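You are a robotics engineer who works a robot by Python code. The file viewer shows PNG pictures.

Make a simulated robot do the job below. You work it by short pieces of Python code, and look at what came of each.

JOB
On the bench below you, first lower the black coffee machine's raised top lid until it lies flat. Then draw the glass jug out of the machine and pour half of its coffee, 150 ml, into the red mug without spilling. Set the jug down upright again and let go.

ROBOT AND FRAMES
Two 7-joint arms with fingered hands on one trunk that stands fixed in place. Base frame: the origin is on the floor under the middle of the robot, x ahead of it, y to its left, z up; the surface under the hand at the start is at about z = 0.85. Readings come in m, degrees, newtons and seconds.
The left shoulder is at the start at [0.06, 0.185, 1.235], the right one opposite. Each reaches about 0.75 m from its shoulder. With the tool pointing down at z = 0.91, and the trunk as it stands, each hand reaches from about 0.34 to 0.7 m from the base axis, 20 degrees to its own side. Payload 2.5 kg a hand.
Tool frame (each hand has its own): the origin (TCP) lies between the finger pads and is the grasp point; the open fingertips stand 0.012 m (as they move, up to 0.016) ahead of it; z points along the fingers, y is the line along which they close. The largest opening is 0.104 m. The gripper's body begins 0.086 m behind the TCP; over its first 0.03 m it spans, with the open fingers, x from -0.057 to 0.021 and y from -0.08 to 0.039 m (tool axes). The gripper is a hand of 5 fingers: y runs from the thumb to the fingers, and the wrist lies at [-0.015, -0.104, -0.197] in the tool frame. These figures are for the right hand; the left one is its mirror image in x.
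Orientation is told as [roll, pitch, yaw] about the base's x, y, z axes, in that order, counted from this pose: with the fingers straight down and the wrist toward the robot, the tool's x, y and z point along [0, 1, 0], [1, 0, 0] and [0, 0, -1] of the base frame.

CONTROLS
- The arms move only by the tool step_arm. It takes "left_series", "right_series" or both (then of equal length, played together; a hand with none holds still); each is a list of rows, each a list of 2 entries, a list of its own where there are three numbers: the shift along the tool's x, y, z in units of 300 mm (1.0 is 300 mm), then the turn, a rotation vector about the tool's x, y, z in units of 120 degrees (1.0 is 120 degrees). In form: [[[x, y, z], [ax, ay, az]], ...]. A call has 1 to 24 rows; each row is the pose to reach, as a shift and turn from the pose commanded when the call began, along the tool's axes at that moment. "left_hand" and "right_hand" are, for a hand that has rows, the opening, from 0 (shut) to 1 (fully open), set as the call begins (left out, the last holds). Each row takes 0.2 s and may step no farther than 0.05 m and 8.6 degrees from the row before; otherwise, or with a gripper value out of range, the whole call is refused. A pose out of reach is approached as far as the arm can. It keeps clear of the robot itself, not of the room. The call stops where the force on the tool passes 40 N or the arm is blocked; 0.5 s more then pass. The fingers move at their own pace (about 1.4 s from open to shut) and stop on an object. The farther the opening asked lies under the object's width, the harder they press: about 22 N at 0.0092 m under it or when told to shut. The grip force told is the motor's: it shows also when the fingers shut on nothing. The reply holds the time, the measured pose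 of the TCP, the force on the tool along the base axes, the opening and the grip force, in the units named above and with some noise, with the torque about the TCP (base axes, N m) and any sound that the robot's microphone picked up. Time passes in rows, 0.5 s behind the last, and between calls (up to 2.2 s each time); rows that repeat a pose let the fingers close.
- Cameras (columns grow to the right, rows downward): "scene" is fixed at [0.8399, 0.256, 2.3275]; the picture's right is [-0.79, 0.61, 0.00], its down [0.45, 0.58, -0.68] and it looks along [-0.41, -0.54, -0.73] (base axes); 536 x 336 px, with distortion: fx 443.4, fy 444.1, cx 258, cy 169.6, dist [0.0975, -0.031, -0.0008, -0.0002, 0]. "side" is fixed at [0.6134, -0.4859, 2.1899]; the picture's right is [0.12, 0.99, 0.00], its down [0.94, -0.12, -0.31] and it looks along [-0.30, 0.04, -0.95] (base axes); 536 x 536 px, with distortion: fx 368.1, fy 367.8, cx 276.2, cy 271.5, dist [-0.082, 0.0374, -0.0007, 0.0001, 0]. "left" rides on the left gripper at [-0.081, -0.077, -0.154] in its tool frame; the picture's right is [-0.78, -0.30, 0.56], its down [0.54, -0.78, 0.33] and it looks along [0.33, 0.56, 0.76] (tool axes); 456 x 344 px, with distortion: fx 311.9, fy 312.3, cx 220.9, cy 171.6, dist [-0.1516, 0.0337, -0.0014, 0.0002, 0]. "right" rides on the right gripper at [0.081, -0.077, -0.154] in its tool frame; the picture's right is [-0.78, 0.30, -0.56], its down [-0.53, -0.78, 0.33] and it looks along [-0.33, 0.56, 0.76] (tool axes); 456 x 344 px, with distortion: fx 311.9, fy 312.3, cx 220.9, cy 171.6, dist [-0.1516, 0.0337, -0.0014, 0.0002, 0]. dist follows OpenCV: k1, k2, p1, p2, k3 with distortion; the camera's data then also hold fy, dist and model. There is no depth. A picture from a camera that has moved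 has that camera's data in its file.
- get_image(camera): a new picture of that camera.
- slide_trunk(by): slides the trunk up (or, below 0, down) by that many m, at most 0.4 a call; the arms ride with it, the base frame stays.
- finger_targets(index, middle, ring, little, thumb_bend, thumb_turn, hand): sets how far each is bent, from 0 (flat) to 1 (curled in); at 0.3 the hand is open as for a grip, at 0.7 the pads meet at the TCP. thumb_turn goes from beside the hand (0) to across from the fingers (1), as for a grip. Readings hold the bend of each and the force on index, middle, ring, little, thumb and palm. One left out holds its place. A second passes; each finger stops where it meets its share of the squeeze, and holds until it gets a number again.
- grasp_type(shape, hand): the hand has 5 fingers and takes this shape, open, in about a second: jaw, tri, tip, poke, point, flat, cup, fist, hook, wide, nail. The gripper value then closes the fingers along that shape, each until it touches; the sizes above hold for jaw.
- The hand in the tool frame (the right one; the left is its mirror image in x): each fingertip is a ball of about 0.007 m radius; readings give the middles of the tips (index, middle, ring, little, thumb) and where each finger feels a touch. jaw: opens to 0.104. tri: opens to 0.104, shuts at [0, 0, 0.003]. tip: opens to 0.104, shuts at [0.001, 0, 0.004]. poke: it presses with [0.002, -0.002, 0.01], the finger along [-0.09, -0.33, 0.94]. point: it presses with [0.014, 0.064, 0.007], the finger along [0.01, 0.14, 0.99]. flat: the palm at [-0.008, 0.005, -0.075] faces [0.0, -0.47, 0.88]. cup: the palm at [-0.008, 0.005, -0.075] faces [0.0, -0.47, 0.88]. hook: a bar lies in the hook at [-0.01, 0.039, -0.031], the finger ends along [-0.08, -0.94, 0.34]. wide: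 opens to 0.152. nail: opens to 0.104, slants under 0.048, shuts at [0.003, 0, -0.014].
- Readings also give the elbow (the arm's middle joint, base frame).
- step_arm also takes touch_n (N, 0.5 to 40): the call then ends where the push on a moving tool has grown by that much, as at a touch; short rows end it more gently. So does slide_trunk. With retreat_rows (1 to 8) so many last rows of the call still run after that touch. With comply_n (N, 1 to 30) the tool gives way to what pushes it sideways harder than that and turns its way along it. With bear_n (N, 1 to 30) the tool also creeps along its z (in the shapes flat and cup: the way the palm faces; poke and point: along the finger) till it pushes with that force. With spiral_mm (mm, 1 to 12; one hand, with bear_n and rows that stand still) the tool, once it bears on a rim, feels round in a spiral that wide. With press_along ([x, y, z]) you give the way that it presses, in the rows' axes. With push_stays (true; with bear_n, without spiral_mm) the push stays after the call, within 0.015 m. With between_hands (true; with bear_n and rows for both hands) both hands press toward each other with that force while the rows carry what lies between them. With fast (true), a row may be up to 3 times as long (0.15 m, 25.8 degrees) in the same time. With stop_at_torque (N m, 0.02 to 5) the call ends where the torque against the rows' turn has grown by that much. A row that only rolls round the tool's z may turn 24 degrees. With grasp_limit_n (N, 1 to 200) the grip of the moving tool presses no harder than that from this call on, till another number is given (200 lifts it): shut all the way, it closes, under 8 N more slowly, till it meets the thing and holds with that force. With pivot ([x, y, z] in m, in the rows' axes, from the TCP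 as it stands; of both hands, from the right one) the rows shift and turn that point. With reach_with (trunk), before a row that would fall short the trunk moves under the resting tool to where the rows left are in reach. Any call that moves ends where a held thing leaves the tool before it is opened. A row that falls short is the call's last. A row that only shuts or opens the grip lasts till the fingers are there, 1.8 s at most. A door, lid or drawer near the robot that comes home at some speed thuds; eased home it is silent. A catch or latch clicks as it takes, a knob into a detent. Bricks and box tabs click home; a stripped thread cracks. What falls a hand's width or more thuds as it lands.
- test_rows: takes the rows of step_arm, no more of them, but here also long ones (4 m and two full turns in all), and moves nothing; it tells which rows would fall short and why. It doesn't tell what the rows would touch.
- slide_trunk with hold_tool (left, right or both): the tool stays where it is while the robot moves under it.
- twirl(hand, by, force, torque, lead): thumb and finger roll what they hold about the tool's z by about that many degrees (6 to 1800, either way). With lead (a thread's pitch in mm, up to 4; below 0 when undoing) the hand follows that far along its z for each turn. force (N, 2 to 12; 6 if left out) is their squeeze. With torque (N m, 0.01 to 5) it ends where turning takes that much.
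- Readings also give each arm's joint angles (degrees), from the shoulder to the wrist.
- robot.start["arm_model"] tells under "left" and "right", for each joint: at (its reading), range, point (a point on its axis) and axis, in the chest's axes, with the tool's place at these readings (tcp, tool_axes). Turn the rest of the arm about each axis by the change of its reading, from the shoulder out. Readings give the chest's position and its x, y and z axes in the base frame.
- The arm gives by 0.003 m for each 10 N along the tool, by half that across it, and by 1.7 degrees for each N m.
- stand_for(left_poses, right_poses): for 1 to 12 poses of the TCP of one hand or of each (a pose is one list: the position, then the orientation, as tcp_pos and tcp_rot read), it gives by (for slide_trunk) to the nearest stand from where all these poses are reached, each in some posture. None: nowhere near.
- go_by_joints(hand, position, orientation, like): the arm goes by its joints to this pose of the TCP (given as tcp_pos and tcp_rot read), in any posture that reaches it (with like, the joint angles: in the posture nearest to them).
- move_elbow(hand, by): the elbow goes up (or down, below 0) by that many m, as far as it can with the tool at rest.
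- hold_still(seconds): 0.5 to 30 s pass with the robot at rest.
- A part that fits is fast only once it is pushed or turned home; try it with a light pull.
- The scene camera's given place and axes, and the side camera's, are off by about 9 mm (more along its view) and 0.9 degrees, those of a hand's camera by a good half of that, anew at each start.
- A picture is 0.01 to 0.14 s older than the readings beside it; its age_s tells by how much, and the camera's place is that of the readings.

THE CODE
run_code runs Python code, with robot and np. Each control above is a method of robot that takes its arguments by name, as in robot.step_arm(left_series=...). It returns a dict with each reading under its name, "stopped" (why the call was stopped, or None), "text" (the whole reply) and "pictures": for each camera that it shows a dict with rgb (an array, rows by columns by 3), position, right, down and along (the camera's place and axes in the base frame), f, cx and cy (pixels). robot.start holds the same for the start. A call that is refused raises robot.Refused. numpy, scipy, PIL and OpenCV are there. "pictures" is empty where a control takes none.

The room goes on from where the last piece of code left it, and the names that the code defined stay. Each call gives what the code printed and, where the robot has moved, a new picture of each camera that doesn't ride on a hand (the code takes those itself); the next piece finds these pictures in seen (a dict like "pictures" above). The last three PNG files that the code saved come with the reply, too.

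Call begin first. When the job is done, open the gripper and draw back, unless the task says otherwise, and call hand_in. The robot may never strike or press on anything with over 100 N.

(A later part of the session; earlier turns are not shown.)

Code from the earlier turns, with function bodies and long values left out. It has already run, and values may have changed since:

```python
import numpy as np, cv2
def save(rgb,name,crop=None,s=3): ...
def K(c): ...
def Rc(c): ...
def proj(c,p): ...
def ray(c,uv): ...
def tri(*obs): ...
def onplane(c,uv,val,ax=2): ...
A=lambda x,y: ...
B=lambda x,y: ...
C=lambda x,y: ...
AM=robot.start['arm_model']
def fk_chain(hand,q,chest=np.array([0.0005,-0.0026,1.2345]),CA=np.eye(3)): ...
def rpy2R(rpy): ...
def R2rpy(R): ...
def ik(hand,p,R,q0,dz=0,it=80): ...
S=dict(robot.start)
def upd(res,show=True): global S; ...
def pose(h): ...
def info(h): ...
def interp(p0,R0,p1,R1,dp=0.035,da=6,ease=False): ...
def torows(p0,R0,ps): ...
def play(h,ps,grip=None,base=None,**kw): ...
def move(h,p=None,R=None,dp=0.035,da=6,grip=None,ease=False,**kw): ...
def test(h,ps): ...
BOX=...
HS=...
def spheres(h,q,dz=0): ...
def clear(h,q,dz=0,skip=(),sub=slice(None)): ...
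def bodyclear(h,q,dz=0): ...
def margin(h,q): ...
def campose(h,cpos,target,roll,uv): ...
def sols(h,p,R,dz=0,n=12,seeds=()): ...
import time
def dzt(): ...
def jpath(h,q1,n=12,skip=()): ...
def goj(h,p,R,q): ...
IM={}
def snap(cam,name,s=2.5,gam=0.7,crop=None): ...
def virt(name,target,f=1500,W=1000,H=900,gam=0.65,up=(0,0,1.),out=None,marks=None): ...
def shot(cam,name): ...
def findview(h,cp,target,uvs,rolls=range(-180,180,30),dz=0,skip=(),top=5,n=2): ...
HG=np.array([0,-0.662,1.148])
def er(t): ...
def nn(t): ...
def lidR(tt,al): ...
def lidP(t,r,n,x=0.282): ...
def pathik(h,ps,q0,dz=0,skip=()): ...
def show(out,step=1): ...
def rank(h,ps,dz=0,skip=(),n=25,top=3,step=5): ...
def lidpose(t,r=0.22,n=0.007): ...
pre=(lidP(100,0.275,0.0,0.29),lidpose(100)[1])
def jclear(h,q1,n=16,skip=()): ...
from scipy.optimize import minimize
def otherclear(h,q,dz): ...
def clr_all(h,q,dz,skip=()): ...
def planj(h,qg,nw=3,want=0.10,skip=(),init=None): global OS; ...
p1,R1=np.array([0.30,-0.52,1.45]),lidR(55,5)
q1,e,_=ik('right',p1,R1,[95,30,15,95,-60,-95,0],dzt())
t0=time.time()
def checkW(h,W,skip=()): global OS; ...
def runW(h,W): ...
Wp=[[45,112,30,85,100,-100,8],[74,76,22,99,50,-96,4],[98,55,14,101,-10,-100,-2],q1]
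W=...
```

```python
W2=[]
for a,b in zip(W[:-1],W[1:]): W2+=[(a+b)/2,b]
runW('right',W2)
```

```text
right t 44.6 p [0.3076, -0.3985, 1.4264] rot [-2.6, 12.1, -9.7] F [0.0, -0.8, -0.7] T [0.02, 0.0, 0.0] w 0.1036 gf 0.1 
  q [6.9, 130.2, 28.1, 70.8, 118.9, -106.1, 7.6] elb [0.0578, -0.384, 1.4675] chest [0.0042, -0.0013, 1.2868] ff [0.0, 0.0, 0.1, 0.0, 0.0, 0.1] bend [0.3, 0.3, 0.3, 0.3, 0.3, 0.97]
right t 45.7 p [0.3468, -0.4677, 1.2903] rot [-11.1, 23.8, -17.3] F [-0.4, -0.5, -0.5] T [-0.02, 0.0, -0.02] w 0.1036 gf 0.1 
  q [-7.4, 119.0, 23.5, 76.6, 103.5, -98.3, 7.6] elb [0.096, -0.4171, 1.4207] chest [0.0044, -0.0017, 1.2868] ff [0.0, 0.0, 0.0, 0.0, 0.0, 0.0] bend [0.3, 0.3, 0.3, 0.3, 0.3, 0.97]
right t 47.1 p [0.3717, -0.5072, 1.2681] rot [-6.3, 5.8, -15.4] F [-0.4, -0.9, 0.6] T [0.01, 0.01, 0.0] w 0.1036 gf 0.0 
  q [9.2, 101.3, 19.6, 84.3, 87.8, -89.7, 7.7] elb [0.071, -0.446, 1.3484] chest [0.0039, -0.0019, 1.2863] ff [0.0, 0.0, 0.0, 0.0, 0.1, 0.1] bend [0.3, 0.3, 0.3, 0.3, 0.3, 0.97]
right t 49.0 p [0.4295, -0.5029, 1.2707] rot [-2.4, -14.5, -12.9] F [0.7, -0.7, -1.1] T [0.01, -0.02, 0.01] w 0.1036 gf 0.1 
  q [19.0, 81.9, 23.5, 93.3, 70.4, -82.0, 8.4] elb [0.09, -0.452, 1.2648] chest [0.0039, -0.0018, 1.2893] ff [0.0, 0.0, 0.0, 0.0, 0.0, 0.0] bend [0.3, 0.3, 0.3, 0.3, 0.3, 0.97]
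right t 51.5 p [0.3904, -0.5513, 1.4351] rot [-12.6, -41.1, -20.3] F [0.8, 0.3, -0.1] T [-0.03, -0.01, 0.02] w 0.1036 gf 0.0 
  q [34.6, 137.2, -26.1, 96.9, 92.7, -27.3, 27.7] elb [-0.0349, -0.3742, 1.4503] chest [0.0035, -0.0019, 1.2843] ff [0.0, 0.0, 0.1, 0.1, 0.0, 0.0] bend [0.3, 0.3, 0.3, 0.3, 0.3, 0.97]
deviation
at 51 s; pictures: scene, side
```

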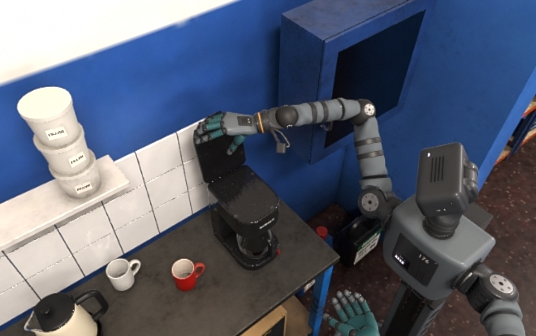

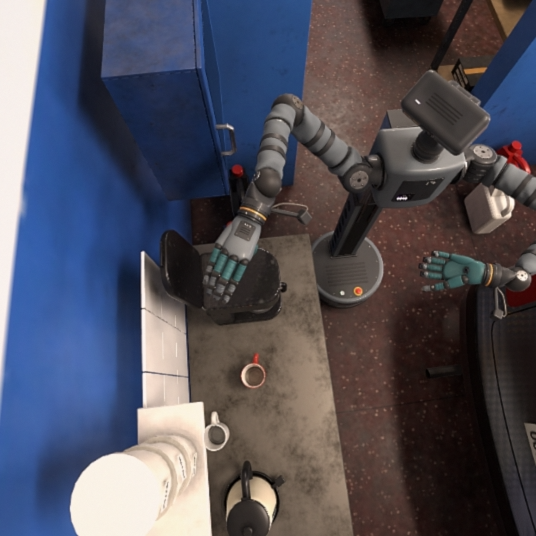

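```python
q0=np.array(S['right_joint angles']);ch=np.array(S['chest position']);OS=spheres('left',S['left_joint angles'],dzt())
def legcost(x,qa):
    q=x*100;c=0;P_=[]
    for t in np.linspace(0,1,9):
        qq=qa+(q-qa)*t;d,bb,oc=clr_all('right',qq,dzt());P_.append(fk_chain('right',qq,ch)[0])
        c+=300*(max(0,.1-d)**2+max(0,0.06-bb)**2+max(0,0.08-oc)**2)
    P_=np.array(P_);c+=300*max(0,min(P_[0,2],P_[-1,2])-P_[:,2].min()-0.02)**2
    dev=np.linalg.norm(P_-np.linspace(P_[0],P_[-1],9),axis=1).max();c+=300*max(0,dev-0.12)**2
    return c+0.1*((q-q1)**2).sum()/1e4
lo,hi=np.array(AM['right']['range']).T;bd=list(zip((lo+10)/100,(hi-10)/100));bd[1]=(0.1,0.5)
for x0 in([50,45,20,100,20,-60,10],[80,45,-20,100,20,-50,10],[30,45,30,110,40,-60,10]):
    r_=minimize(legcost,np.array(x0)/100,args=(q0,),method='L-BFGS-B',bounds=bd,options=dict(maxiter=40,eps=1e-3))
    print(r_.fun,(r_.x*100).round(),jclear('right',r_.x*100));checkW('right',[r_.x*100,q1])
```

```text
2.6186039480517334 [ 123.   10.    4.  101.  -65. -105.   -9.] ((0.032, 'cab', 21), 0.055, np.float64(0.117), np.float64(0.001))
[ 123.   10.    4.  101.  -65. -105.   -9.] [ 0.221 -0.438  1.614] [0.031 0.055 0.174]
[  89.   24.    9.  101.  -65. -105.   -9.] [ 0.303 -0.519  1.452] [0.107 0.055 0.158]
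2.6186042962003837 [ 123.   10.    4.  101.  -65. -105.   -9.] ((0.032, 'cab', 21), 0.055, np.float64(0.117), np.float64(0.001))
[ 123.   10.    4.  101.  -65. -105.   -9.] [ 0.221 -0.438  1.613] [0.031 0.055 0.174]
[  89.   24.    9.  101.  -65. -105.   -9.] [ 0.303 -0.519  1.452] [0.107 0.055 0.158]
4.664460218884937 [-10.  50.  57. 134.  33. -75.   7.] ((0.055, 'mach', 24), 0.121, np.float64(0.174), np.float64(0.0))
[-10.  50.  57. 134.  33. -75.   7.] [ 0.373 -0.497  1.264] [0.057 0.121 0.191]
[  89.   24.    9.  101.  -65. -105.   -9.] [ 0.303 -0.519  1.452] [0.002 0.097 0.163]
at 51 s; pictures: none, as the robot has not moved
```

```python
IM['sc1']=seen['scene'];IM['sd1']=seen['side']
virt('sc1',[-0.06,-0.55,1.33],3000);virt('sd1',[-0.06,-0.55,1.33],2200,up=(-1,0,0))
for u in[(217,127),(234,127),(235,152),(222,153)]: print(onplane(IM['sd1'],u,-0.07,0))
BOX['cab']=([-0.7,-0.8,1.06],[-0.035,-0.562,1.62]);BOX['cabh']=([-0.1,-0.57,1.22],[-0.05,-0.525,1.44])
for qq in([123,10,4,101,-65,-105,-9],[115,20,8,101,-65,-100,-9]):
    print(jclear('right',np.array(qq,float)),[clear('right',q0+(np.array(qq)-q0)*t,dzt()) for t in np.linspace(0,1,9)])
```

```text
[-0.07   -0.5615  1.3777]
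[-0.07   -0.5163  1.3704]
[-0.07   -0.5251  1.2601]
[-0.07   -0.5638  1.2622]
((0.043, 'cabh', 21), 0.055, np.float64(0.117), np.float64(0.002)) [(0.096, 'cabh', 21), (0.053, 'cabh', 21), (0.046, 'cabh', 21), (0.086, 'cabh', 21), (0.087, 'mach', 21), (0.095, 'mach', 21), (0.142, 'mach', 21), (0.203, 'mach', 19), (0.197, 'cab', 8)]
((0.044, 'cabh', 21), 0.08, np.float64(0.117), np.float64(0.0)) [(0.096, 'cabh', 21), (0.056, 'cabh', 21), (0.044, 'cabh', 21), (0.073, 'cabh', 21), (0.097, 'mach', 21), (0.085, 'mach', 21), (0.114, 'mach', 21), (0.168, 'mach', 21), (0.167, 'cab', 8)]
at 51 s; pictures: sc1v.png, sd1v.png
```

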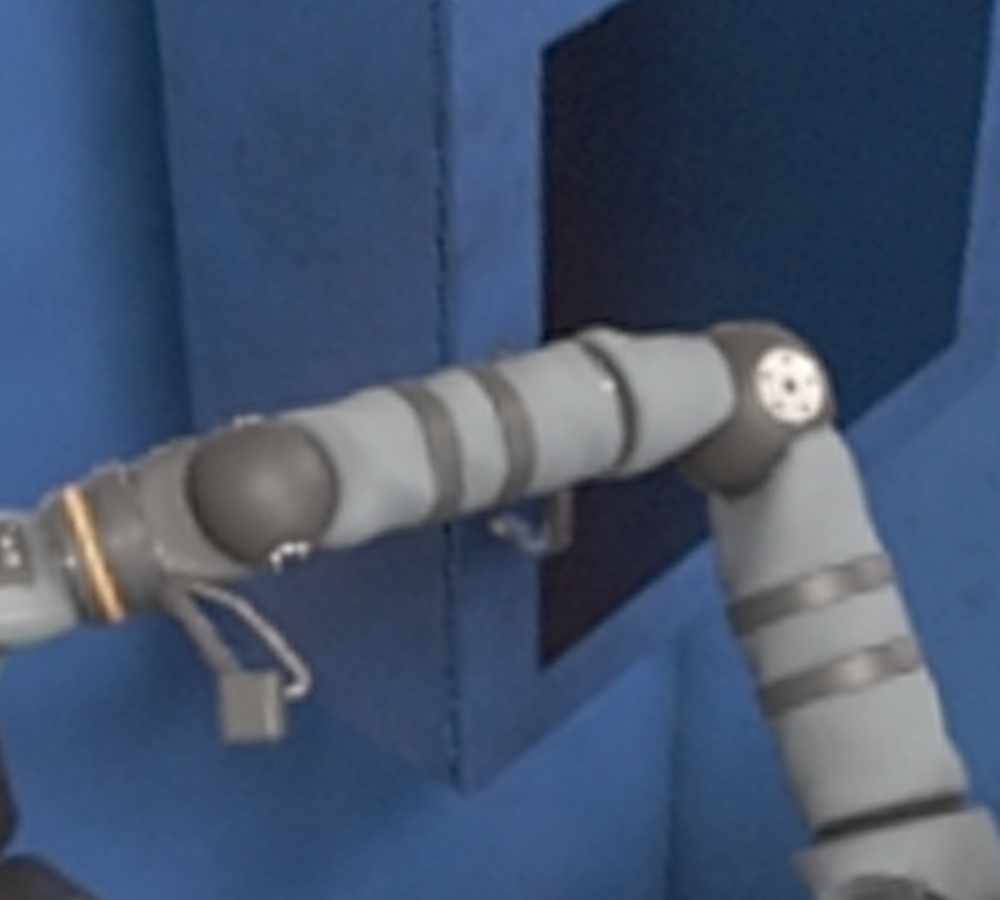

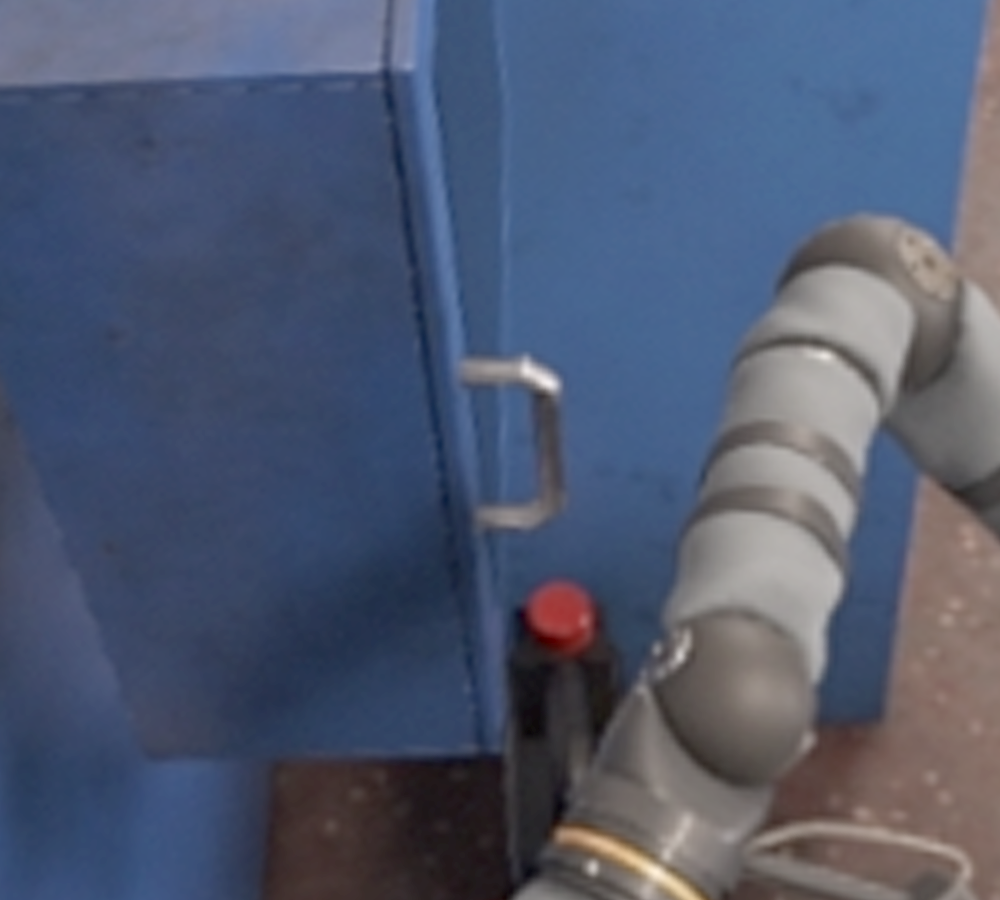

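```python
runW('right',[np.array([115,20,8,101,-65,-100,-9.])])
```

```text
Traceback (most recent call last):
  File "code29", line 1, in <module>
    runW('right',[np.array([115,20,8,101,-65,-100,-9.])])
    ~~~~^^^^^^^^^^^^^^^^^^^^^^^^^^^^^^^^^^^^^^^^^^^^^^^^^
  File "code24", line 12, in runW
    res=goj(h,p,R,w)
  File "code5", line 8, in goj
    res=upd(robot.go_by_joints(hand=h,position=[float(x) for x in p],orientation=[float(x) for x in R2rpy(R)],like=[float(x) for x in q]));info(h);return res
            ~~~~~~~~~~~~~~~~~~^^^^^^^^^^^^^^^^^^^^^^^^^^^^^^^^^^^^^^^^^^^^^^^^^^^^^^^^^^^^^^^^^^^^^^^^^^^^^^^^^^^^^^^^^^^^^^^^^^^^^^^^^^^
Refused: it found no way there; nothing moved
at 51 s; pictures: scene, side
```

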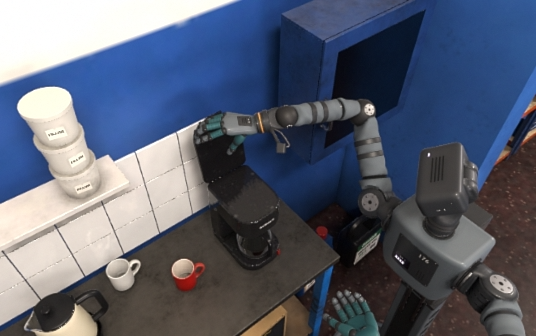

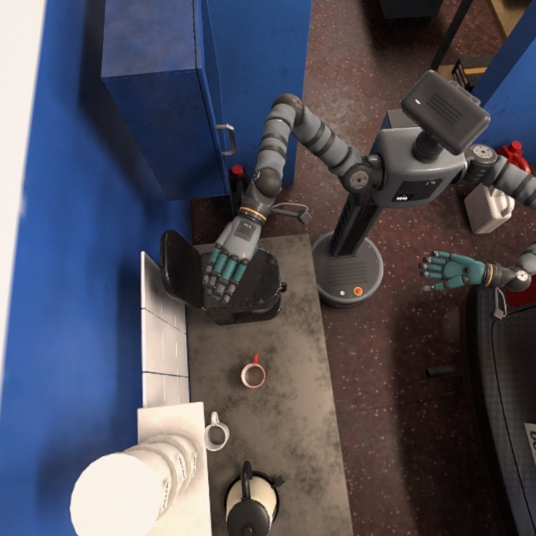

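```python
cands=[[[15,115,15,110,70,-50,15],[15,70,25,120,30,-50,10],[45,35,10,110,-10,-60,0],[75,25,10,100,-45,-85,-5]],
       [[10,120,25,110,70,-40,15],[10,65,40,125,30,-50,10],[50,30,15,115,-10,-60,0],[75,25,10,100,-45,-85,-5]]]
for c in cands:
    checkW('right',c+[q1]);print()
W=planj('right',q1,nw=4,want=0.12,init=cands[0])
for a,b in zip(W[:-1],W[1:]): print([clear('right',a+(b-a)*t,dzt()) for t in(.25,.5,.75,1)])
```

```text
[ 15. 115.  15. 110.  70. -50.  15.] [ 0.47  -0.399  1.41 ] [0.079 0.121 0.227]
[ 15.  70.  25. 120.  30. -50.  10.] [ 0.485 -0.432  1.393] [0.051 0.151 0.214]
[ 45.  35.  10. 110. -10. -60.   0.] [ 0.523 -0.473  1.394] [-0.017  0.104  0.211]
[ 75.  25.  10. 100. -45. -85.  -5.] [ 0.408 -0.537  1.458] [0.026 0.098 0.166]
[  89.   24.    9.  101.  -65. -105.   -9.] [ 0.303 -0.519  1.452] [0.094 0.097 0.163]

[ 10. 120.  25. 110.  70. -40.  15.] [ 0.483 -0.328  1.478] [0.088 0.121 0.213]
[ 10.  65.  40. 125.  30. -50.  10.] [ 0.439 -0.444  1.438] [0.048 0.144 0.213]
[ 50.  30.  15. 115. -10. -60.   0.] [ 0.492 -0.464  1.447] [-0.011  0.097  0.2  ]
[ 75.  25.  10. 100. -45. -85.  -5.] [ 0.408 -0.537  1.458] [0.045 0.097 0.166]
[  89.   24.    9.  101.  -65. -105.   -9.] [ 0.303 -0.519  1.452] [0.094 0.097 0.163]

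[  6. 139.  -1. 117.  57. -40.  18.] [ 0.476 -0.412  1.356] [0.096 0.118 0.196]
[ -7. 121.  19. 136.  22. -48.   9.] [ 0.493 -0.266  1.348] [0.128 0.118 0.149]
[-22.  20.  -4. 136. -15. -49.   1.] [ 0.408 -0.242  0.997] [0.035 0.057 0.149]
[ 45.  10.  -0. 119. -39. -80.  -4.] [ 0.513 -0.369  1.32 ] [0.103 0.044 0.085]
[  89.   24.    9.  101.  -65. -105.   -9.] [ 0.303 -0.519  1.452] [0.107 0.05  0.1  ]
[(0.104, 'cabh', 21), (0.115, 'cabh', 21), (0.129, 'cabh', 21), (0.145, 'cabh', 21)]
[(0.138, 'cabh', 21), (0.133, 'cabh', 21), (0.13, 'cabh', 21), (0.128, 'cabh', 21)]
[(0.097, 'cabh', 21), (0.037, 'mach', 24), (0.072, 'mach', 25), (0.113, 'bench', 11)]
[(0.122, 'bench', 21), (0.12, 'mach', 11), (0.104, 'handle', 21), (0.116, 'handle', 21)]
[(0.119, 'mach', 21), (0.11, 'mach', 21), (0.117, 'mach', 21), (0.107, 'lid', 10)]
at 51 s; pictures: none, as the robot has not moved
```

```python
c=[[8,130,15,120,50,-40,15],[-5,105,35,132,30,-45,12],[-5,60,40,134,10,-45,8],[10,25,15,132,-10,-50,3],[50,12,3,122,-40,-75,-4]]
checkW('right',c+[q1])
W=np.array([S['right_joint angles']]+c+[q1],float)
for a,b in zip(W[:-1],W[1:]): print([clear('right',a+(b-a)*t,dzt()) for t in(.25,.5,.75,1)])
```

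```text
[  8. 130.  15. 120.  50. -40.  15.] [ 0.492 -0.325  1.43 ] [0.096 0.121 0.176]
[ -5. 105.  35. 132.  30. -45.  12.] [ 0.48  -0.272  1.429] [0.1   0.13  0.146]
[ -5.  60.  40. 134.  10. -45.   8.] [ 0.437 -0.425  1.391] [0.051 0.148 0.146]
[ 10.  25.  15. 132. -10. -50.   3.] [ 0.492 -0.377  1.252] [0.025 0.077 0.121]
[ 50.  12.   3. 122. -40. -75.  -4.] [ 0.483 -0.394  1.393] [0.078 0.058 0.116]
[  89.   24.    9.  101.  -65. -105.   -9.] [ 0.303 -0.519  1.452] [0.107 0.059 0.116]
[(0.097, 'cabh', 21), (0.102, 'cabh', 21), (0.109, 'cabh', 21), (0.117, 'cabh', 21)]
[(0.11, 'cabh', 21), (0.106, 'cabh', 21), (0.104, 'cabh', 21), (0.1, 'cabh', 21)]
[(0.091, 'cabh', 21), (0.086, 'cabh', 21), (0.073, 'mach', 23), (0.051, 'mach', 24)]
[(0.029, 'mach', 24), (0.027, 'mach', 24), (0.046, 'mach', 24), (0.078, 'mach', 24)]
[(0.083, 'mach', 21), (0.081, 'handle', 21), (0.091, 'handle', 21), (0.119, 'handle', 21)]
[(0.114, 'mach', 21), (0.11, 'mach', 21), (0.119, 'mach', 21), (0.107, 'lid', 10)]
at 51 s; pictures: none, as the robot has not moved
```

```python
c=np.array(c,float);qs=np.array(S['right_joint angles'])
def mk(x):
    w=c.copy();w[:,[0,2,3]]=x.reshape(-1,3)*100;return np.vstack([qs,w,q1])
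def cost(x):
    W=mk(x);cc=0.3*(np.diff(W,axis=0)**2).sum()/1e4
    for a,b in zip(W[:-1],W[1:]):
        for t in np.linspace(.2,1,5):
            d,bb,oc=clr_all('right',a+(b-a)*t,dzt());cc+=600*(max(0,0.085-d)**2+max(0,0.06-bb)**2+max(0,0.08-oc)**2)
    return cc
r_=minimize(cost,c[:,[0,2,3]].ravel()/100,method='L-BFGS-B',bounds=[(-.55,1.6),(-1.3,1.3),(.2,1.34)]*5,options=dict(maxiter=40,eps=1e-3))
W=mk(r_.x);checkW('right',W[1:])
for a,b in zip(W[:-1],W[1:]): print([clear('right',a+(b-a)*t,dzt()) for t in(.25,.5,.75,1)])
```

```text
[ 12. 130.  10. 117.  50. -40.  15.] [ 0.484 -0.366  1.45 ] [0.096 0.121 0.203]
[  9. 105.  36. 130.  30. -45.  12.] [ 0.432 -0.282  1.539] [0.084 0.131 0.183]
[-19.  60.  61. 134.  10. -45.   8.] [ 0.381 -0.482  1.425] [0.076 0.134 0.187]
[ -2.  25. -22. 134. -10. -50.   3.] [ 0.462 -0.12   1.06 ] [0.033 0.053 0.094]
[ 53.  12.  13. 106. -40. -75.  -4.] [ 0.511 -0.466  1.323] [0.087 0.053 0.076]
[  89.   24.    9.  101.  -65. -105.   -9.] [ 0.303 -0.519  1.452] [0.105 0.063 0.14 ]
[(0.096, 'cabh', 21), (0.098, 'cabh', 21), (0.103, 'cabh', 21), (0.109, 'cabh', 21)]
[(0.098, 'cabh', 21), (0.091, 'cabh', 21), (0.087, 'cabh', 21), (0.084, 'cabh', 21)]
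[(0.087, 'cabh', 21), (0.084, 'cabh', 21), (0.077, 'cabh', 21), (0.08, 'mach', 24)]
[(0.041, 'mach', 25), (0.042, 'mach', 25), (0.087, 'mach', 24), (0.123, 'mach', 21)]
[(0.1, 'mach', 21), (0.09, 'handle', 21), (0.091, 'handle', 21), (0.123, 'handle', 21)]
[(0.112, 'mach', 21), (0.109, 'lid', 10), (0.106, 'lid', 10), (0.107, 'lid', 10)]
at 51 s; pictures: none, as the robot has not moved
```

```python
c=np.array([[10,130,15,120,50,-40,15],[5,105,45,132,30,-45,12],[5,60,60,134,10,-45,8],[30,25,45,134,-15,-55,3],[65,18,20,120,-40,-75,-4]],float)
checkW('right',list(c)+[q1])
r_=minimize(cost,c[:,[0,2,3]].ravel()/100,method='L-BFGS-B',bounds=[(v-.25,min(v+.25,1.36)) for v in c[:,[0,2,3]].ravel()/100],options=dict(maxiter=30,eps=1e-3))
W=mk(r_.x);checkW('right',W[1:])
for a,b in zip(W[:-1],W[1:]): print([clear('right',a+(b-a)*t,dzt()) for t in(.25,.5,.75,1)])
```

```text
[ 10. 130.  15. 120.  50. -40.  15.] [ 0.487 -0.325  1.445] [0.096 0.121 0.18 ]
[  5. 105.  45. 132.  30. -45.  12.] [ 0.411 -0.254  1.562] [0.087 0.116 0.17 ]
[  5.  60.  60. 134.  10. -45.   8.] [ 0.301 -0.48   1.54 ] [0.056 0.116 0.185]
[ 30.  25.  45. 134. -15. -55.   3.] [ 0.314 -0.557  1.4  ] [0.018 0.083 0.218]
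[ 65.  18.  20. 120. -40. -75.  -4.] [ 0.377 -0.514  1.461] [0.044 0.081 0.152]
[  89.   24.    9.  101.  -65. -105.   -9.] [ 0.303 -0.519  1.452] [0.099 0.083 0.151]
[ 21. 130.   9. 114.  50. -40.  15.] [ 0.455 -0.391  1.517] [0.094 0.121 0.229]
[-18. 105.  46. 126.  30. -45.  12.] [ 0.504 -0.29   1.425] [0.095 0.13  0.151]
[-20.  60.  85. 136.  10. -45.   8.] [ 0.248 -0.504  1.54 ] [0.064 0.152 0.151]
[ 10.  25.  20. 136. -15. -55.   3.] [ 0.454 -0.417  1.276] [0.038 0.078 0.139]
[ 88.  18.  -3. 135. -40. -75.  -4.] [ 0.241 -0.36   1.643] [0.068 0.06  0.132]
[  89.   24.    9.  101.  -65. -105.   -9.] [ 0.303 -0.519  1.452] [0.107 0.06  0.139]
[(0.094, 'cabh', 21), (0.094, 'cabh', 21), (0.094, 'cabh', 21), (0.095, 'cabh', 21)]
[(0.098, 'cabh', 21), (0.107, 'cabh', 21), (0.113, 'cabh', 21), (0.115, 'cabh', 21)]
[(0.094, 'cabh', 21), (0.076, 'cabh', 21), (0.064, 'cabh', 21), (0.072, 'cabh', 21)]
[(0.081, 'mach', 24), (0.047, 'mach', 24), (0.04, 'mach', 25), (0.074, 'mach', 24)]
[(0.07, 'handle', 21), (0.082, 'mach', 21), (0.103, 'mach', 21), (0.157, 'mach', 21)]
[(0.152, 'mach', 21), (0.147, 'mach', 21), (0.143, 'mach', 21), (0.107, 'lid', 10)]
at 51 s; pictures: none, as the robot has not moved
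```

```python
BOX['mach']=([0.197,-0.672,0.85],[0.379,-0.475,1.165]);BOX['mach2']=([0.215,-0.672,0.85],[0.362,-0.44,1.165]);BOX['mach3']=([0.24,-0.672,0.85],[0.34,-0.425,1.165])
MS=('mach','mach2','mach3')
c=[[10,130,15,120,50,-40,15],[-2,110,20,130,30,-50,12],[-10,60,10,134,10,-60,8],[10,25,0,132,-10,-60,3],[50,14,3,122,-40,-75,-4]]
ok=checkW('right',c+[q1])
W=np.array([S['right_joint angles']]+c+[q1],float)
for a,b in zip(W[:-1],W[1:]): print([clear('right',a+(b-a)*t,dzt()) for t in(.25,.5,.75,1)])
```

```text
[ 10. 130.  15. 120.  50. -40.  15.] [ 0.487 -0.325  1.445] [0.096 0.121 0.18 ]
[ -2. 110.  20. 130.  30. -50.  12.] [ 0.495 -0.325  1.359] [0.103 0.13  0.158]
[-10.  60.  10. 134.  10. -60.   8.] [ 0.46  -0.363  1.132] [0.049 0.147 0.158]
[ 10.  25.   0. 132. -10. -60.   3.] [ 0.51  -0.293  1.175] [0.052 0.074 0.082]
[ 50.  14.   3. 122. -40. -75.  -4.] [ 0.477 -0.402  1.397] [0.08  0.061 0.076]
[  89.   24.    9.  101.  -65. -105.   -9.] [ 0.303 -0.519  1.452] [0.102 0.063 0.123]
[(0.097, 'cabh', 21), (0.101, 'cabh', 21), (0.106, 'cabh', 21), (0.114, 'cabh', 21)]
[(0.108, 'cabh', 21), (0.106, 'cabh', 21), (0.104, 'cabh', 21), (0.103, 'cabh', 21)]
[(0.095, 'cabh', 21), (0.089, 'mach2', 24), (0.055, 'mach2', 24), (0.052, 'mach3', 25)]
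[(0.057, 'mach3', 25), (0.07, 'mach3', 25), (0.087, 'mach3', 24), (0.109, 'mach3', 24)]
[(0.091, 'handle', 21), (0.08, 'handle', 21), (0.087, 'handle', 21), (0.112, 'handle', 21)]
[(0.106, 'mach3', 21), (0.103, 'mach3', 21), (0.112, 'mach3', 21), (0.107, 'lid', 10)]
at 51 s; pictures: none, as the robot has not moved
```

```python
c[2]=[-4,58,10,134,10,-60,8];c[3]=[16,25,2,132,-10,-60,3]
if checkW('right',c+[q1])>0.04: runW('right',[np.array(w,float) for w in c]+[q1])
```

```text
[ 10. 130.  15. 120.  50. -40.  15.] [ 0.487 -0.325  1.445] [0.096 0.121 0.18 ]
[ -2. 110.  20. 130.  30. -50.  12.] [ 0.495 -0.325  1.359] [0.103 0.13  0.158]
[ -4.  58.  10. 134.  10. -60.   8.] [ 0.474 -0.36   1.168] [0.047 0.144 0.153]
[ 16.  25.   2. 132. -10. -60.   3.] [ 0.516 -0.307  1.228] [0.049 0.075 0.07 ]
[ 50.  14.   3. 122. -40. -75.  -4.] [ 0.477 -0.402  1.397] [0.077 0.062 0.07 ]
[  89.   24.    9.  101.  -65. -105.   -9.] [ 0.303 -0.519  1.452] [0.102 0.063 0.123]
right t 53.9 p [0.4877, -0.3257, 1.4429] rot [-77.5, -12.2, 43.2] F [0.8, -0.6, 0.1] T [0.01, -0.02, 0.0] w 0.1036 gf 0.1 
  q [10.6, 130.4, 14.6, 120.4, 50.4, -39.9, 15.0] elb [0.0446, -0.3873, 1.4615] chest [0.0039, 0.0002, 1.2849] ff [0.0, 0.0, 0.1, 0.0, 0.1, 0.0] bend [0.3, 0.3, 0.3, 0.3, 0.3, 0.97]
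right t 55.2 p [0.4951, -0.3238, 1.3576] rot [-79.2, -9.8, 45.8] F [0.3, -1.2, 0.4] T [-0.02, 0.02, -0.02] w 0.1036 gf 0.1 
  q [-1.9, 110.7, 19.9, 130.6, 29.6, -50.4, 13.3] elb [0.085, -0.4341, 1.386] chest [0.0041, 0.0001, 1.2848] ff [0.0, 0.0, 0.1, 0.0, 0.0, 0.0] bend [0.3, 0.3, 0.3, 0.3, 0.3, 0.97]
right t 57.2 p [0.4727, -0.3568, 1.1649] rot [-50.0, -26.3, 24.7] F [-0.4, -1.2, 0.4] T [0.0, 0.01, -0.01] w 0.1036 gf 0.1 
  q [-9.8, 74.5, 5.6, 134.5, 3.7, -58.1, 29.7] elb [0.067, -0.4458, 1.2164] chest [0.0037, -0.0003, 1.2879] ff [0.0, 0.1, 0.0, 0.1, 0.0, 0.0] bend [0.3, 0.3, 0.3, 0.3, 0.3, 0.97]
deviation
at 57 s; pictures: scene, side
```

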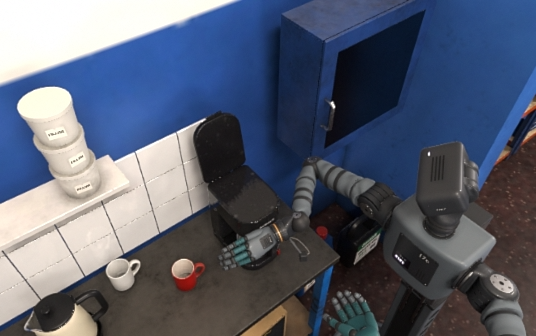

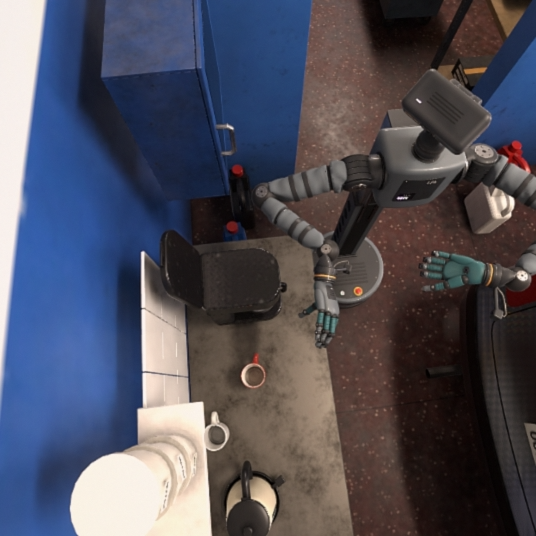

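```python
upd(robot.move_elbow(hand='right',by=-0.13));info('right')
print(clear('right',np.array(S['right_joint angles']),dzt()))
ok=checkW('right',c[3:]+[q1])
```

```text
right t 58.8 p [0.4743, -0.3581, 1.1667] rot [-49.9, -26.3, 24.7] F [0.1, -0.3, 0.8] T [0.01, 0.0, 0.01] w 0.1036 gf 0.0 
  q [1.5, 41.1, 14.0, 134.6, 12.5, -64.0, -11.8] elb [0.0834, -0.3682, 1.0861] chest [0.0039, -0.0013, 1.285] ff [0.1, 0.0, 0.0, 0.0, 0.0, 0.1] bend [0.3, 0.3, 0.3, 0.3, 0.3, 0.97]
(0.062, 'mach3', 25)
[ 16.  25.   2. 132. -10. -60.   3.] [ 0.517 -0.306  1.229] [0.062 0.075 0.07 ]
[ 50.  14.   3. 122. -40. -75.  -4.] [ 0.477 -0.402  1.398] [0.077 0.062 0.07 ]
[  89.   24.    9.  101.  -65. -105.   -9.] [ 0.303 -0.519  1.452] [0.103 0.063 0.123]
at 59 s; pictures: scene, side
```

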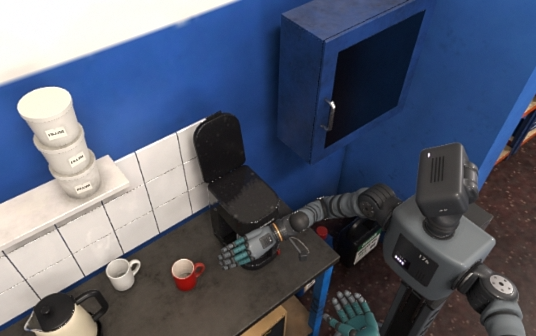

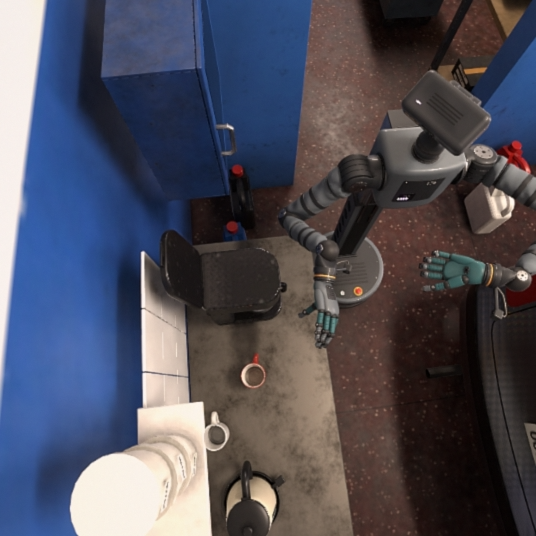

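```python
pm,Rm,_,_=fk_chain('right',np.array(c[4],float),np.array(S['chest position']))
pth=interp(*pose('right'),pm,Rm)+interp(pm,Rm,p1,R1)
o=pathik('right',pth,S['right_joint angles'],dzt());show(o,3)
print(test('right',[(pm,Rm),(p1,R1),pre,lidpose(100),lidpose(80),lidpose(60),lidpose(40),lidpose(20),lidpose(0)]))
```

```text
[  6.  39.  12. 135.   8. -67.  -9.] 0.0 9.4 (0.066, 'mach3', 25) 0.11 [ 0.1  -0.36  1.08]
[ 22.  34.   7. 135.  -8. -76.  -3.] 0.0 9.2 (0.06, 'mach2', 21) 0.098 [ 0.16 -0.34  1.09]
[ 39.  29.  -0. 129. -25. -81.   2.] 0.0 15.1 (0.055, 'mach3', 21) 0.088 [ 0.22 -0.32  1.11]
[ 54.  25.  -3. 121. -38. -87.   5.] 0.0 22.6 (0.072, 'mach3', 21) 0.086 [ 0.27 -0.3   1.16]
[  65.   25.   -0.  118.  -45. -100.    0.] 0.0 14.7 (0.075, 'mach3', 21) 0.093 [ 0.29 -0.3   1.2 ]
[  78.   29.    2.  110.  -52. -109.   -4.] 0.0 6.1 (0.088, 'mach3', 21) 0.103 [ 0.29 -0.32  1.26]
every row is in reach
right fingertips at the last pose, as now bent (base frame): [[0.295, -0.463, 1.209], [0.278, -0.462, 1.21], [0.262, -0.456, 1.212], [0.25, -0.435, 1.217], [0.289, -0.425, 1.098]]
at 59 s; pictures: scene, side
```

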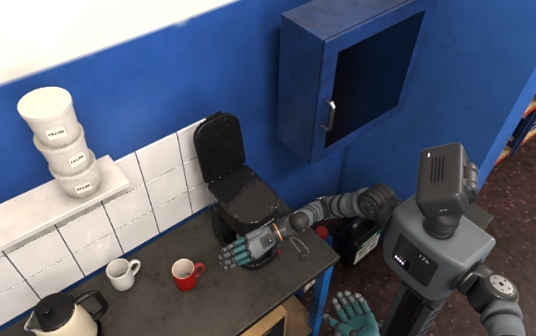

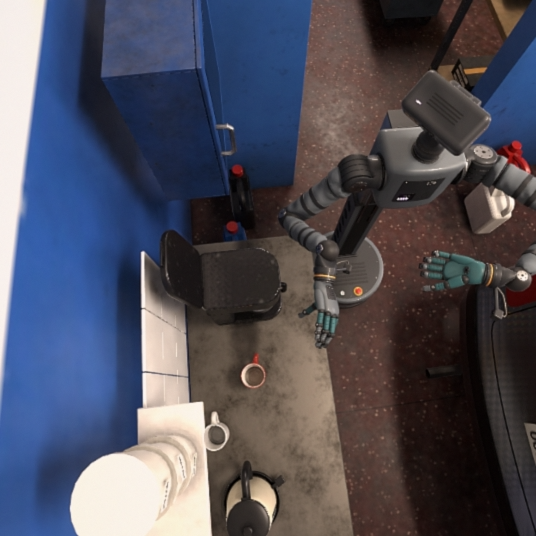

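```python
upd(robot.move_elbow(hand='right',by=-0.035));info('right')
move('right',pm,Rm,grip=0.45);info('right');print(clear('right',np.array(S['right_joint angles']),dzt()))
move('right',p1,R1);info('right');print(clear('right',np.array(S['right_joint angles']),dzt()),S['right_fingertips'])
snap('right','r1',2)
```

```text
right t 59.6 p [0.4738, -0.3561, 1.1675] rot [-49.7, -26.3, 24.7] F [1.0, -0.6, -0.2] T [0.0, -0.01, 0.0] w 0.1036 gf 0.1 
  q [5.8, 28.7, 17.8, 134.7, 13.8, -67.2, -26.2] elb [0.1009, -0.3204, 1.0534] chest [0.0049, -0.0, 1.2859] ff [0.0, 0.0, 0.1, 0.1, 0.0, 0.0] bend [0.3, 0.3, 0.3, 0.3, 0.3, 0.97]
right t 62.6 p [0.4792, -0.4023, 1.3995] rot [-32.5, -64.0, -24.3] F [0.5, -0.1, -0.2] T [0.01, -0.03, -0.01] w 0.0459 gf 0.0 
  q [50.6, 14.1, 2.6, 122.2, -40.0, -75.3, -4.4] elb [0.2732, -0.2556, 1.134] chest [0.0052, -0.0007, 1.2844] ff [0.0, 0.0, 0.1, 0.1, 0.0, 0.1] bend [0.52, 0.52, 0.52, 0.52, 0.52, 1.0]
(0.114, 'handle', 21)
right t 64.9 p [0.2981, -0.5214, 1.446] rot [5.2, -34.7, -90.3] F [0.1, -0.2, -1.0] T [-0.02, 0.02, 0.01] w 0.046 gf 0.0 
  q [88.7, 19.5, 13.9, 103.5, -68.8, -100.3, -12.3] elb [0.3134, -0.2792, 1.3021] chest [0.0042, -0.0018, 1.2872] ff [0.0, 0.1, 0.0, 0.1, 0.0, 0.0] bend [0.52, 0.52, 0.52, 0.52, 0.52, 1.0]
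(0.104, 'lid', 10) [[0.0057, 0.0301, 0.0044], [-0.0109, 0.0298, 0.004], [-0.0273, 0.0314, 0.0001], [-0.0425, 0.0333, -0.0124], [0.0002, -0.031, 0.0032]]
at 65 s; pictures: scene, side, r1.png
```

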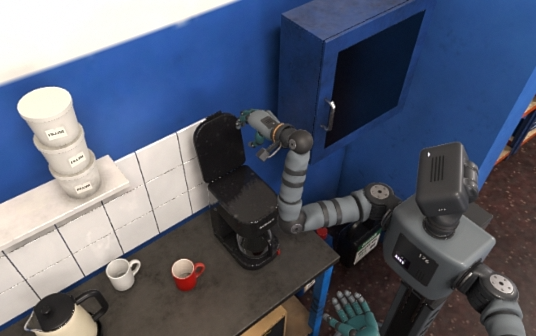

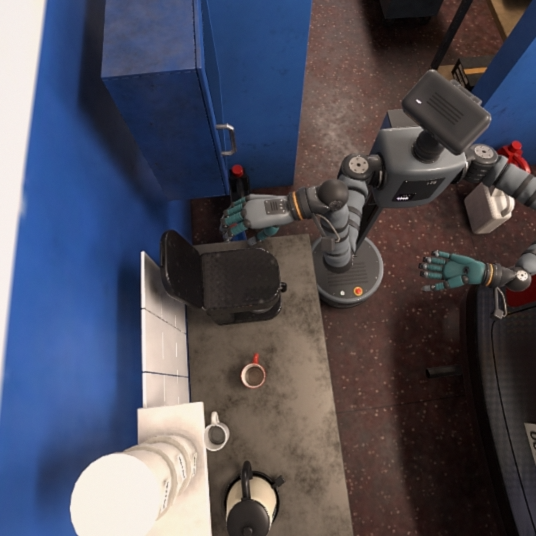

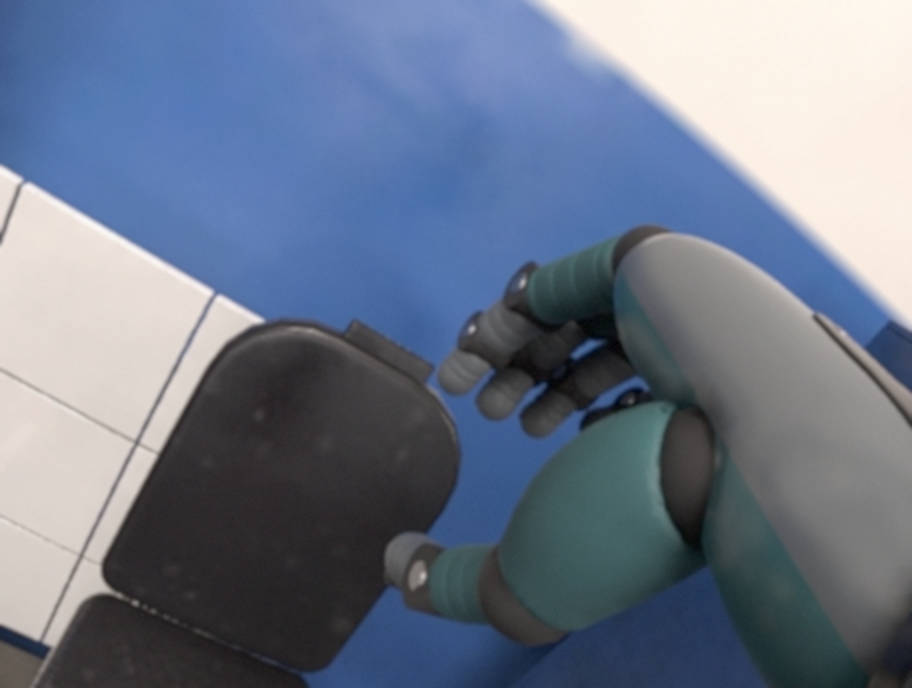

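```python
pre=(lidP(100,0.275,0.004,0.292),lidpose(100)[1])
mid=(np.array([0.292,-0.66,1.44]),lidR(74,6))
play('right',interp(*pose('right'),*mid,dp=0.025)+interp(*mid,*pre,dp=0.015)+[pre]);info('right');print(pre[0])
def tips(h):
    p,R=pose(h);return np.array(S[h+'_fingertips'])@R.T+p
def lidco(P_,t): d=np.atleast_2d(P_)-HG;return np.c_[d[:,0],d@er(t),d@nn(t)].round(4)
print(lidco(tips('right'),100.4))
shot('right','r2');virt('r2',[0.29,-0.71,1.39],900,marks=np.vstack([tips('right'),[[0.319,-0.716,1.397],[0.259,-0.716,1.397]]]))
IM['sd2']=shot('side','sd2');virt('sd2',[0.29,-0.71,1.39],3000,up=(-1,0,0),marks=tips('right'))
```

```text
right t 67.8 p [0.293, -0.715, 1.4194] rot [5.9, -12.3, -90.0] F [0.6, 0.0, 0.6] T [0.0, 0.04, -0.05] w 0.046 gf 0.1 
  q [140.4, 45.6, 14.5, 11.0, -73.0, -79.7, 19.0] elb [0.1631, -0.3826, 1.4371] chest [0.0039, -0.0026, 1.284] ff [0.0, 0.0, 0.0, 0.0, 0.1, 0.0] bend [0.52, 0.52, 0.52, 0.52, 0.52, 1.0]
[ 0.292      -0.71369248  1.41812754]
[[ 0.2991  0.2846  0.0324]
 [ 0.2826  0.2833  0.0326]
 [ 0.2659  0.2859  0.0332]
 [ 0.2495  0.2967  0.0308]
 [ 0.2935  0.2616 -0.0242]]
at 68 s; pictures: scene, side, r2v.png, sd2v.png
```

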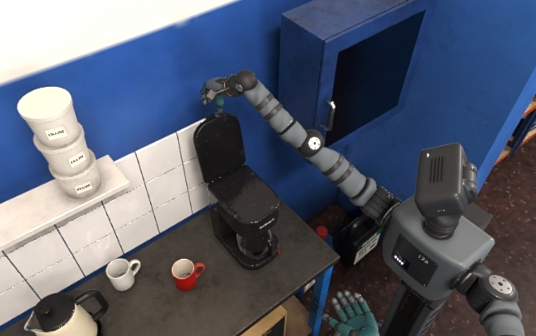

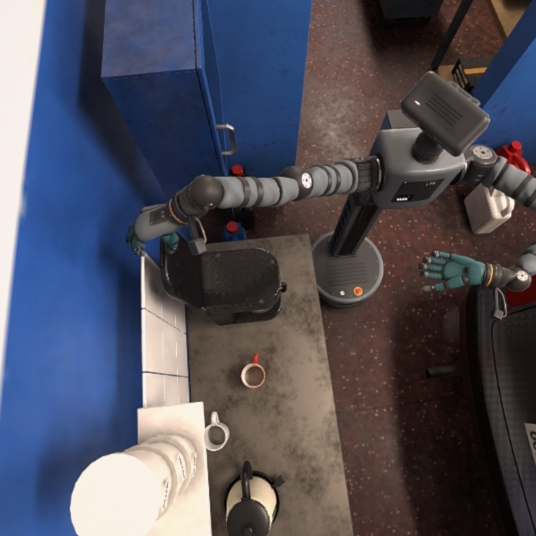

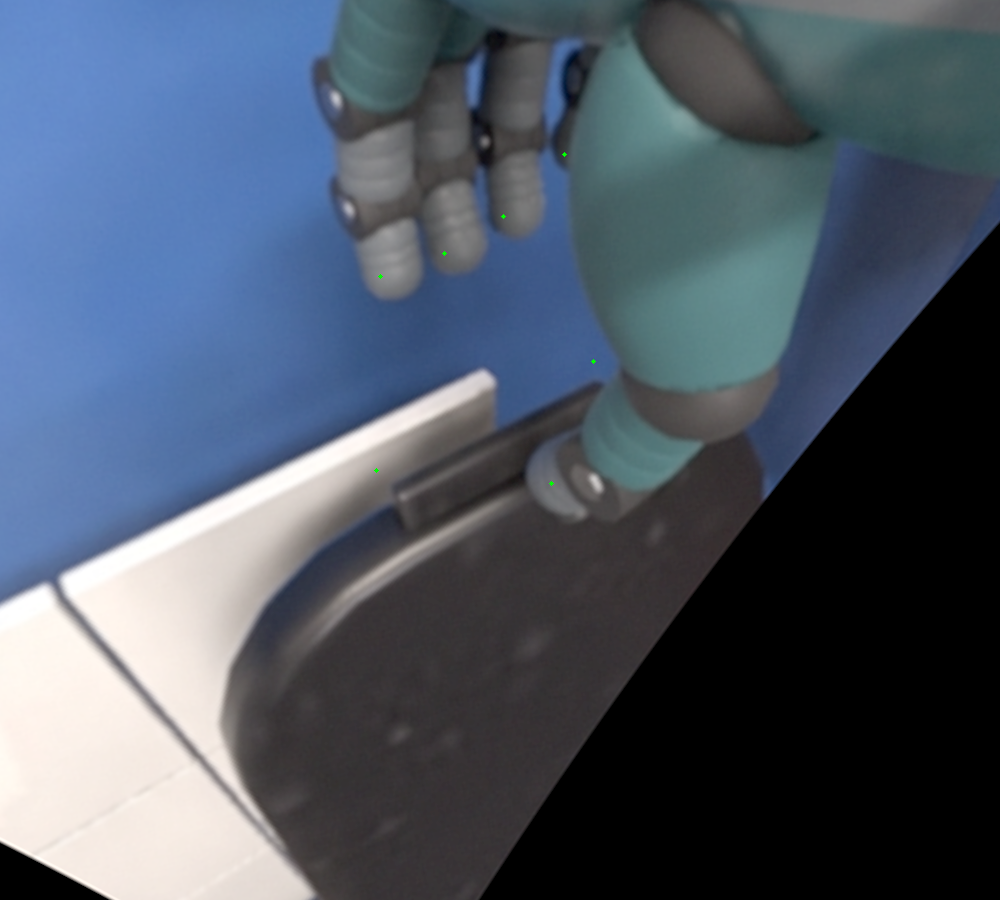

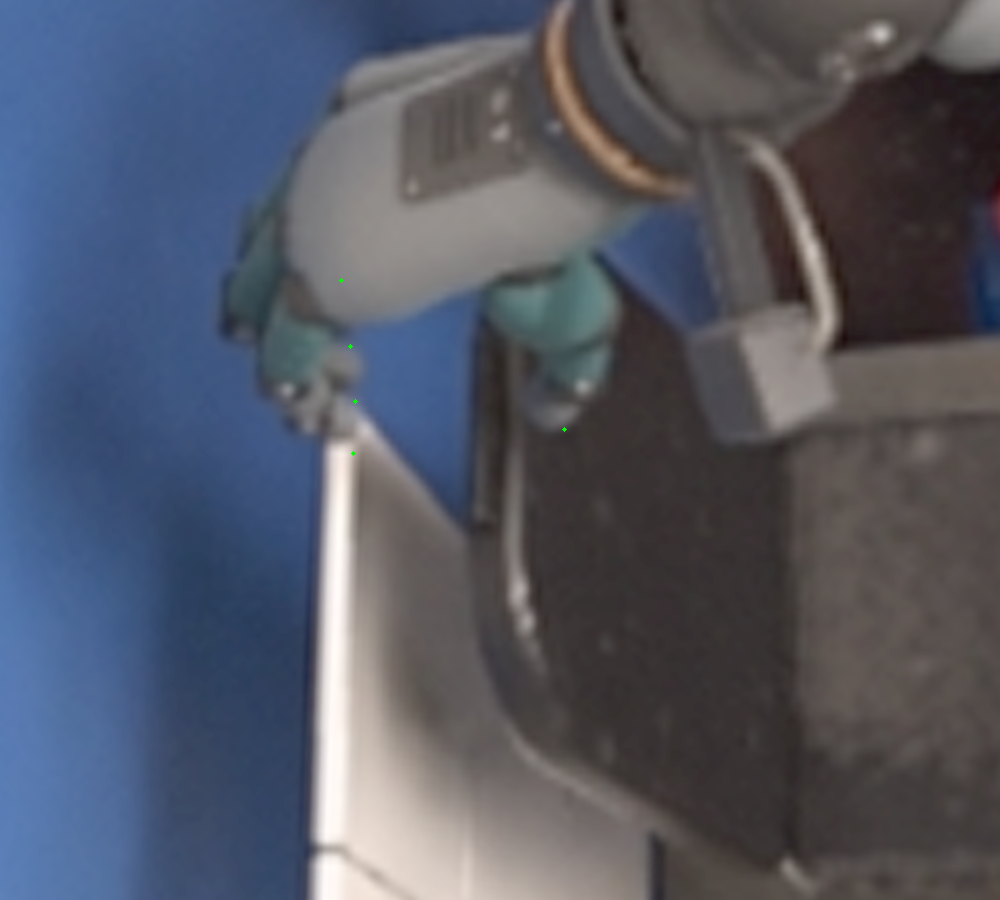

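```python
res=move('right',*lidpose(100,0.222,0.004),dp=0.008,touch_n=4);info('right');print(lidco(tips('right'),100.4))
shot('right','r3');virt('r3',[0.29,-0.71,1.38],900,marks=np.vstack([tips('right'),[[0.319,-0.716,1.397],[0.259,-0.716,1.397]]]))
shot('left','l6');virt('l6',[0.29,-0.65,1.33],2200)
```

```text
right t 71.1 p [0.2889, -0.7001, 1.3659] rot [6.1, -11.8, -90.1] F [-0.5, -0.2, -1.1] T [-0.01, 0.0, 0.01] w 0.046 gf 0.1 
  q [107.6, 41.8, 30.1, 53.3, -61.5, -86.9, 1.3] elb [0.2403, -0.3714, 1.3585] chest [0.0045, -0.0026, 1.285] ff [0.1, 0.0, 0.1, 0.0, 0.0, 0.0] bend [0.52, 0.52, 0.52, 0.52, 0.52, 1.0]
[[ 0.295   0.2291  0.0274]
 [ 0.2784  0.2277  0.0277]
 [ 0.2617  0.2303  0.0283]
 [ 0.2453  0.241   0.0259]
 [ 0.2895  0.2066 -0.0294]]
at 71 s; pictures: scene, side, r3v.png, l6v.png
```

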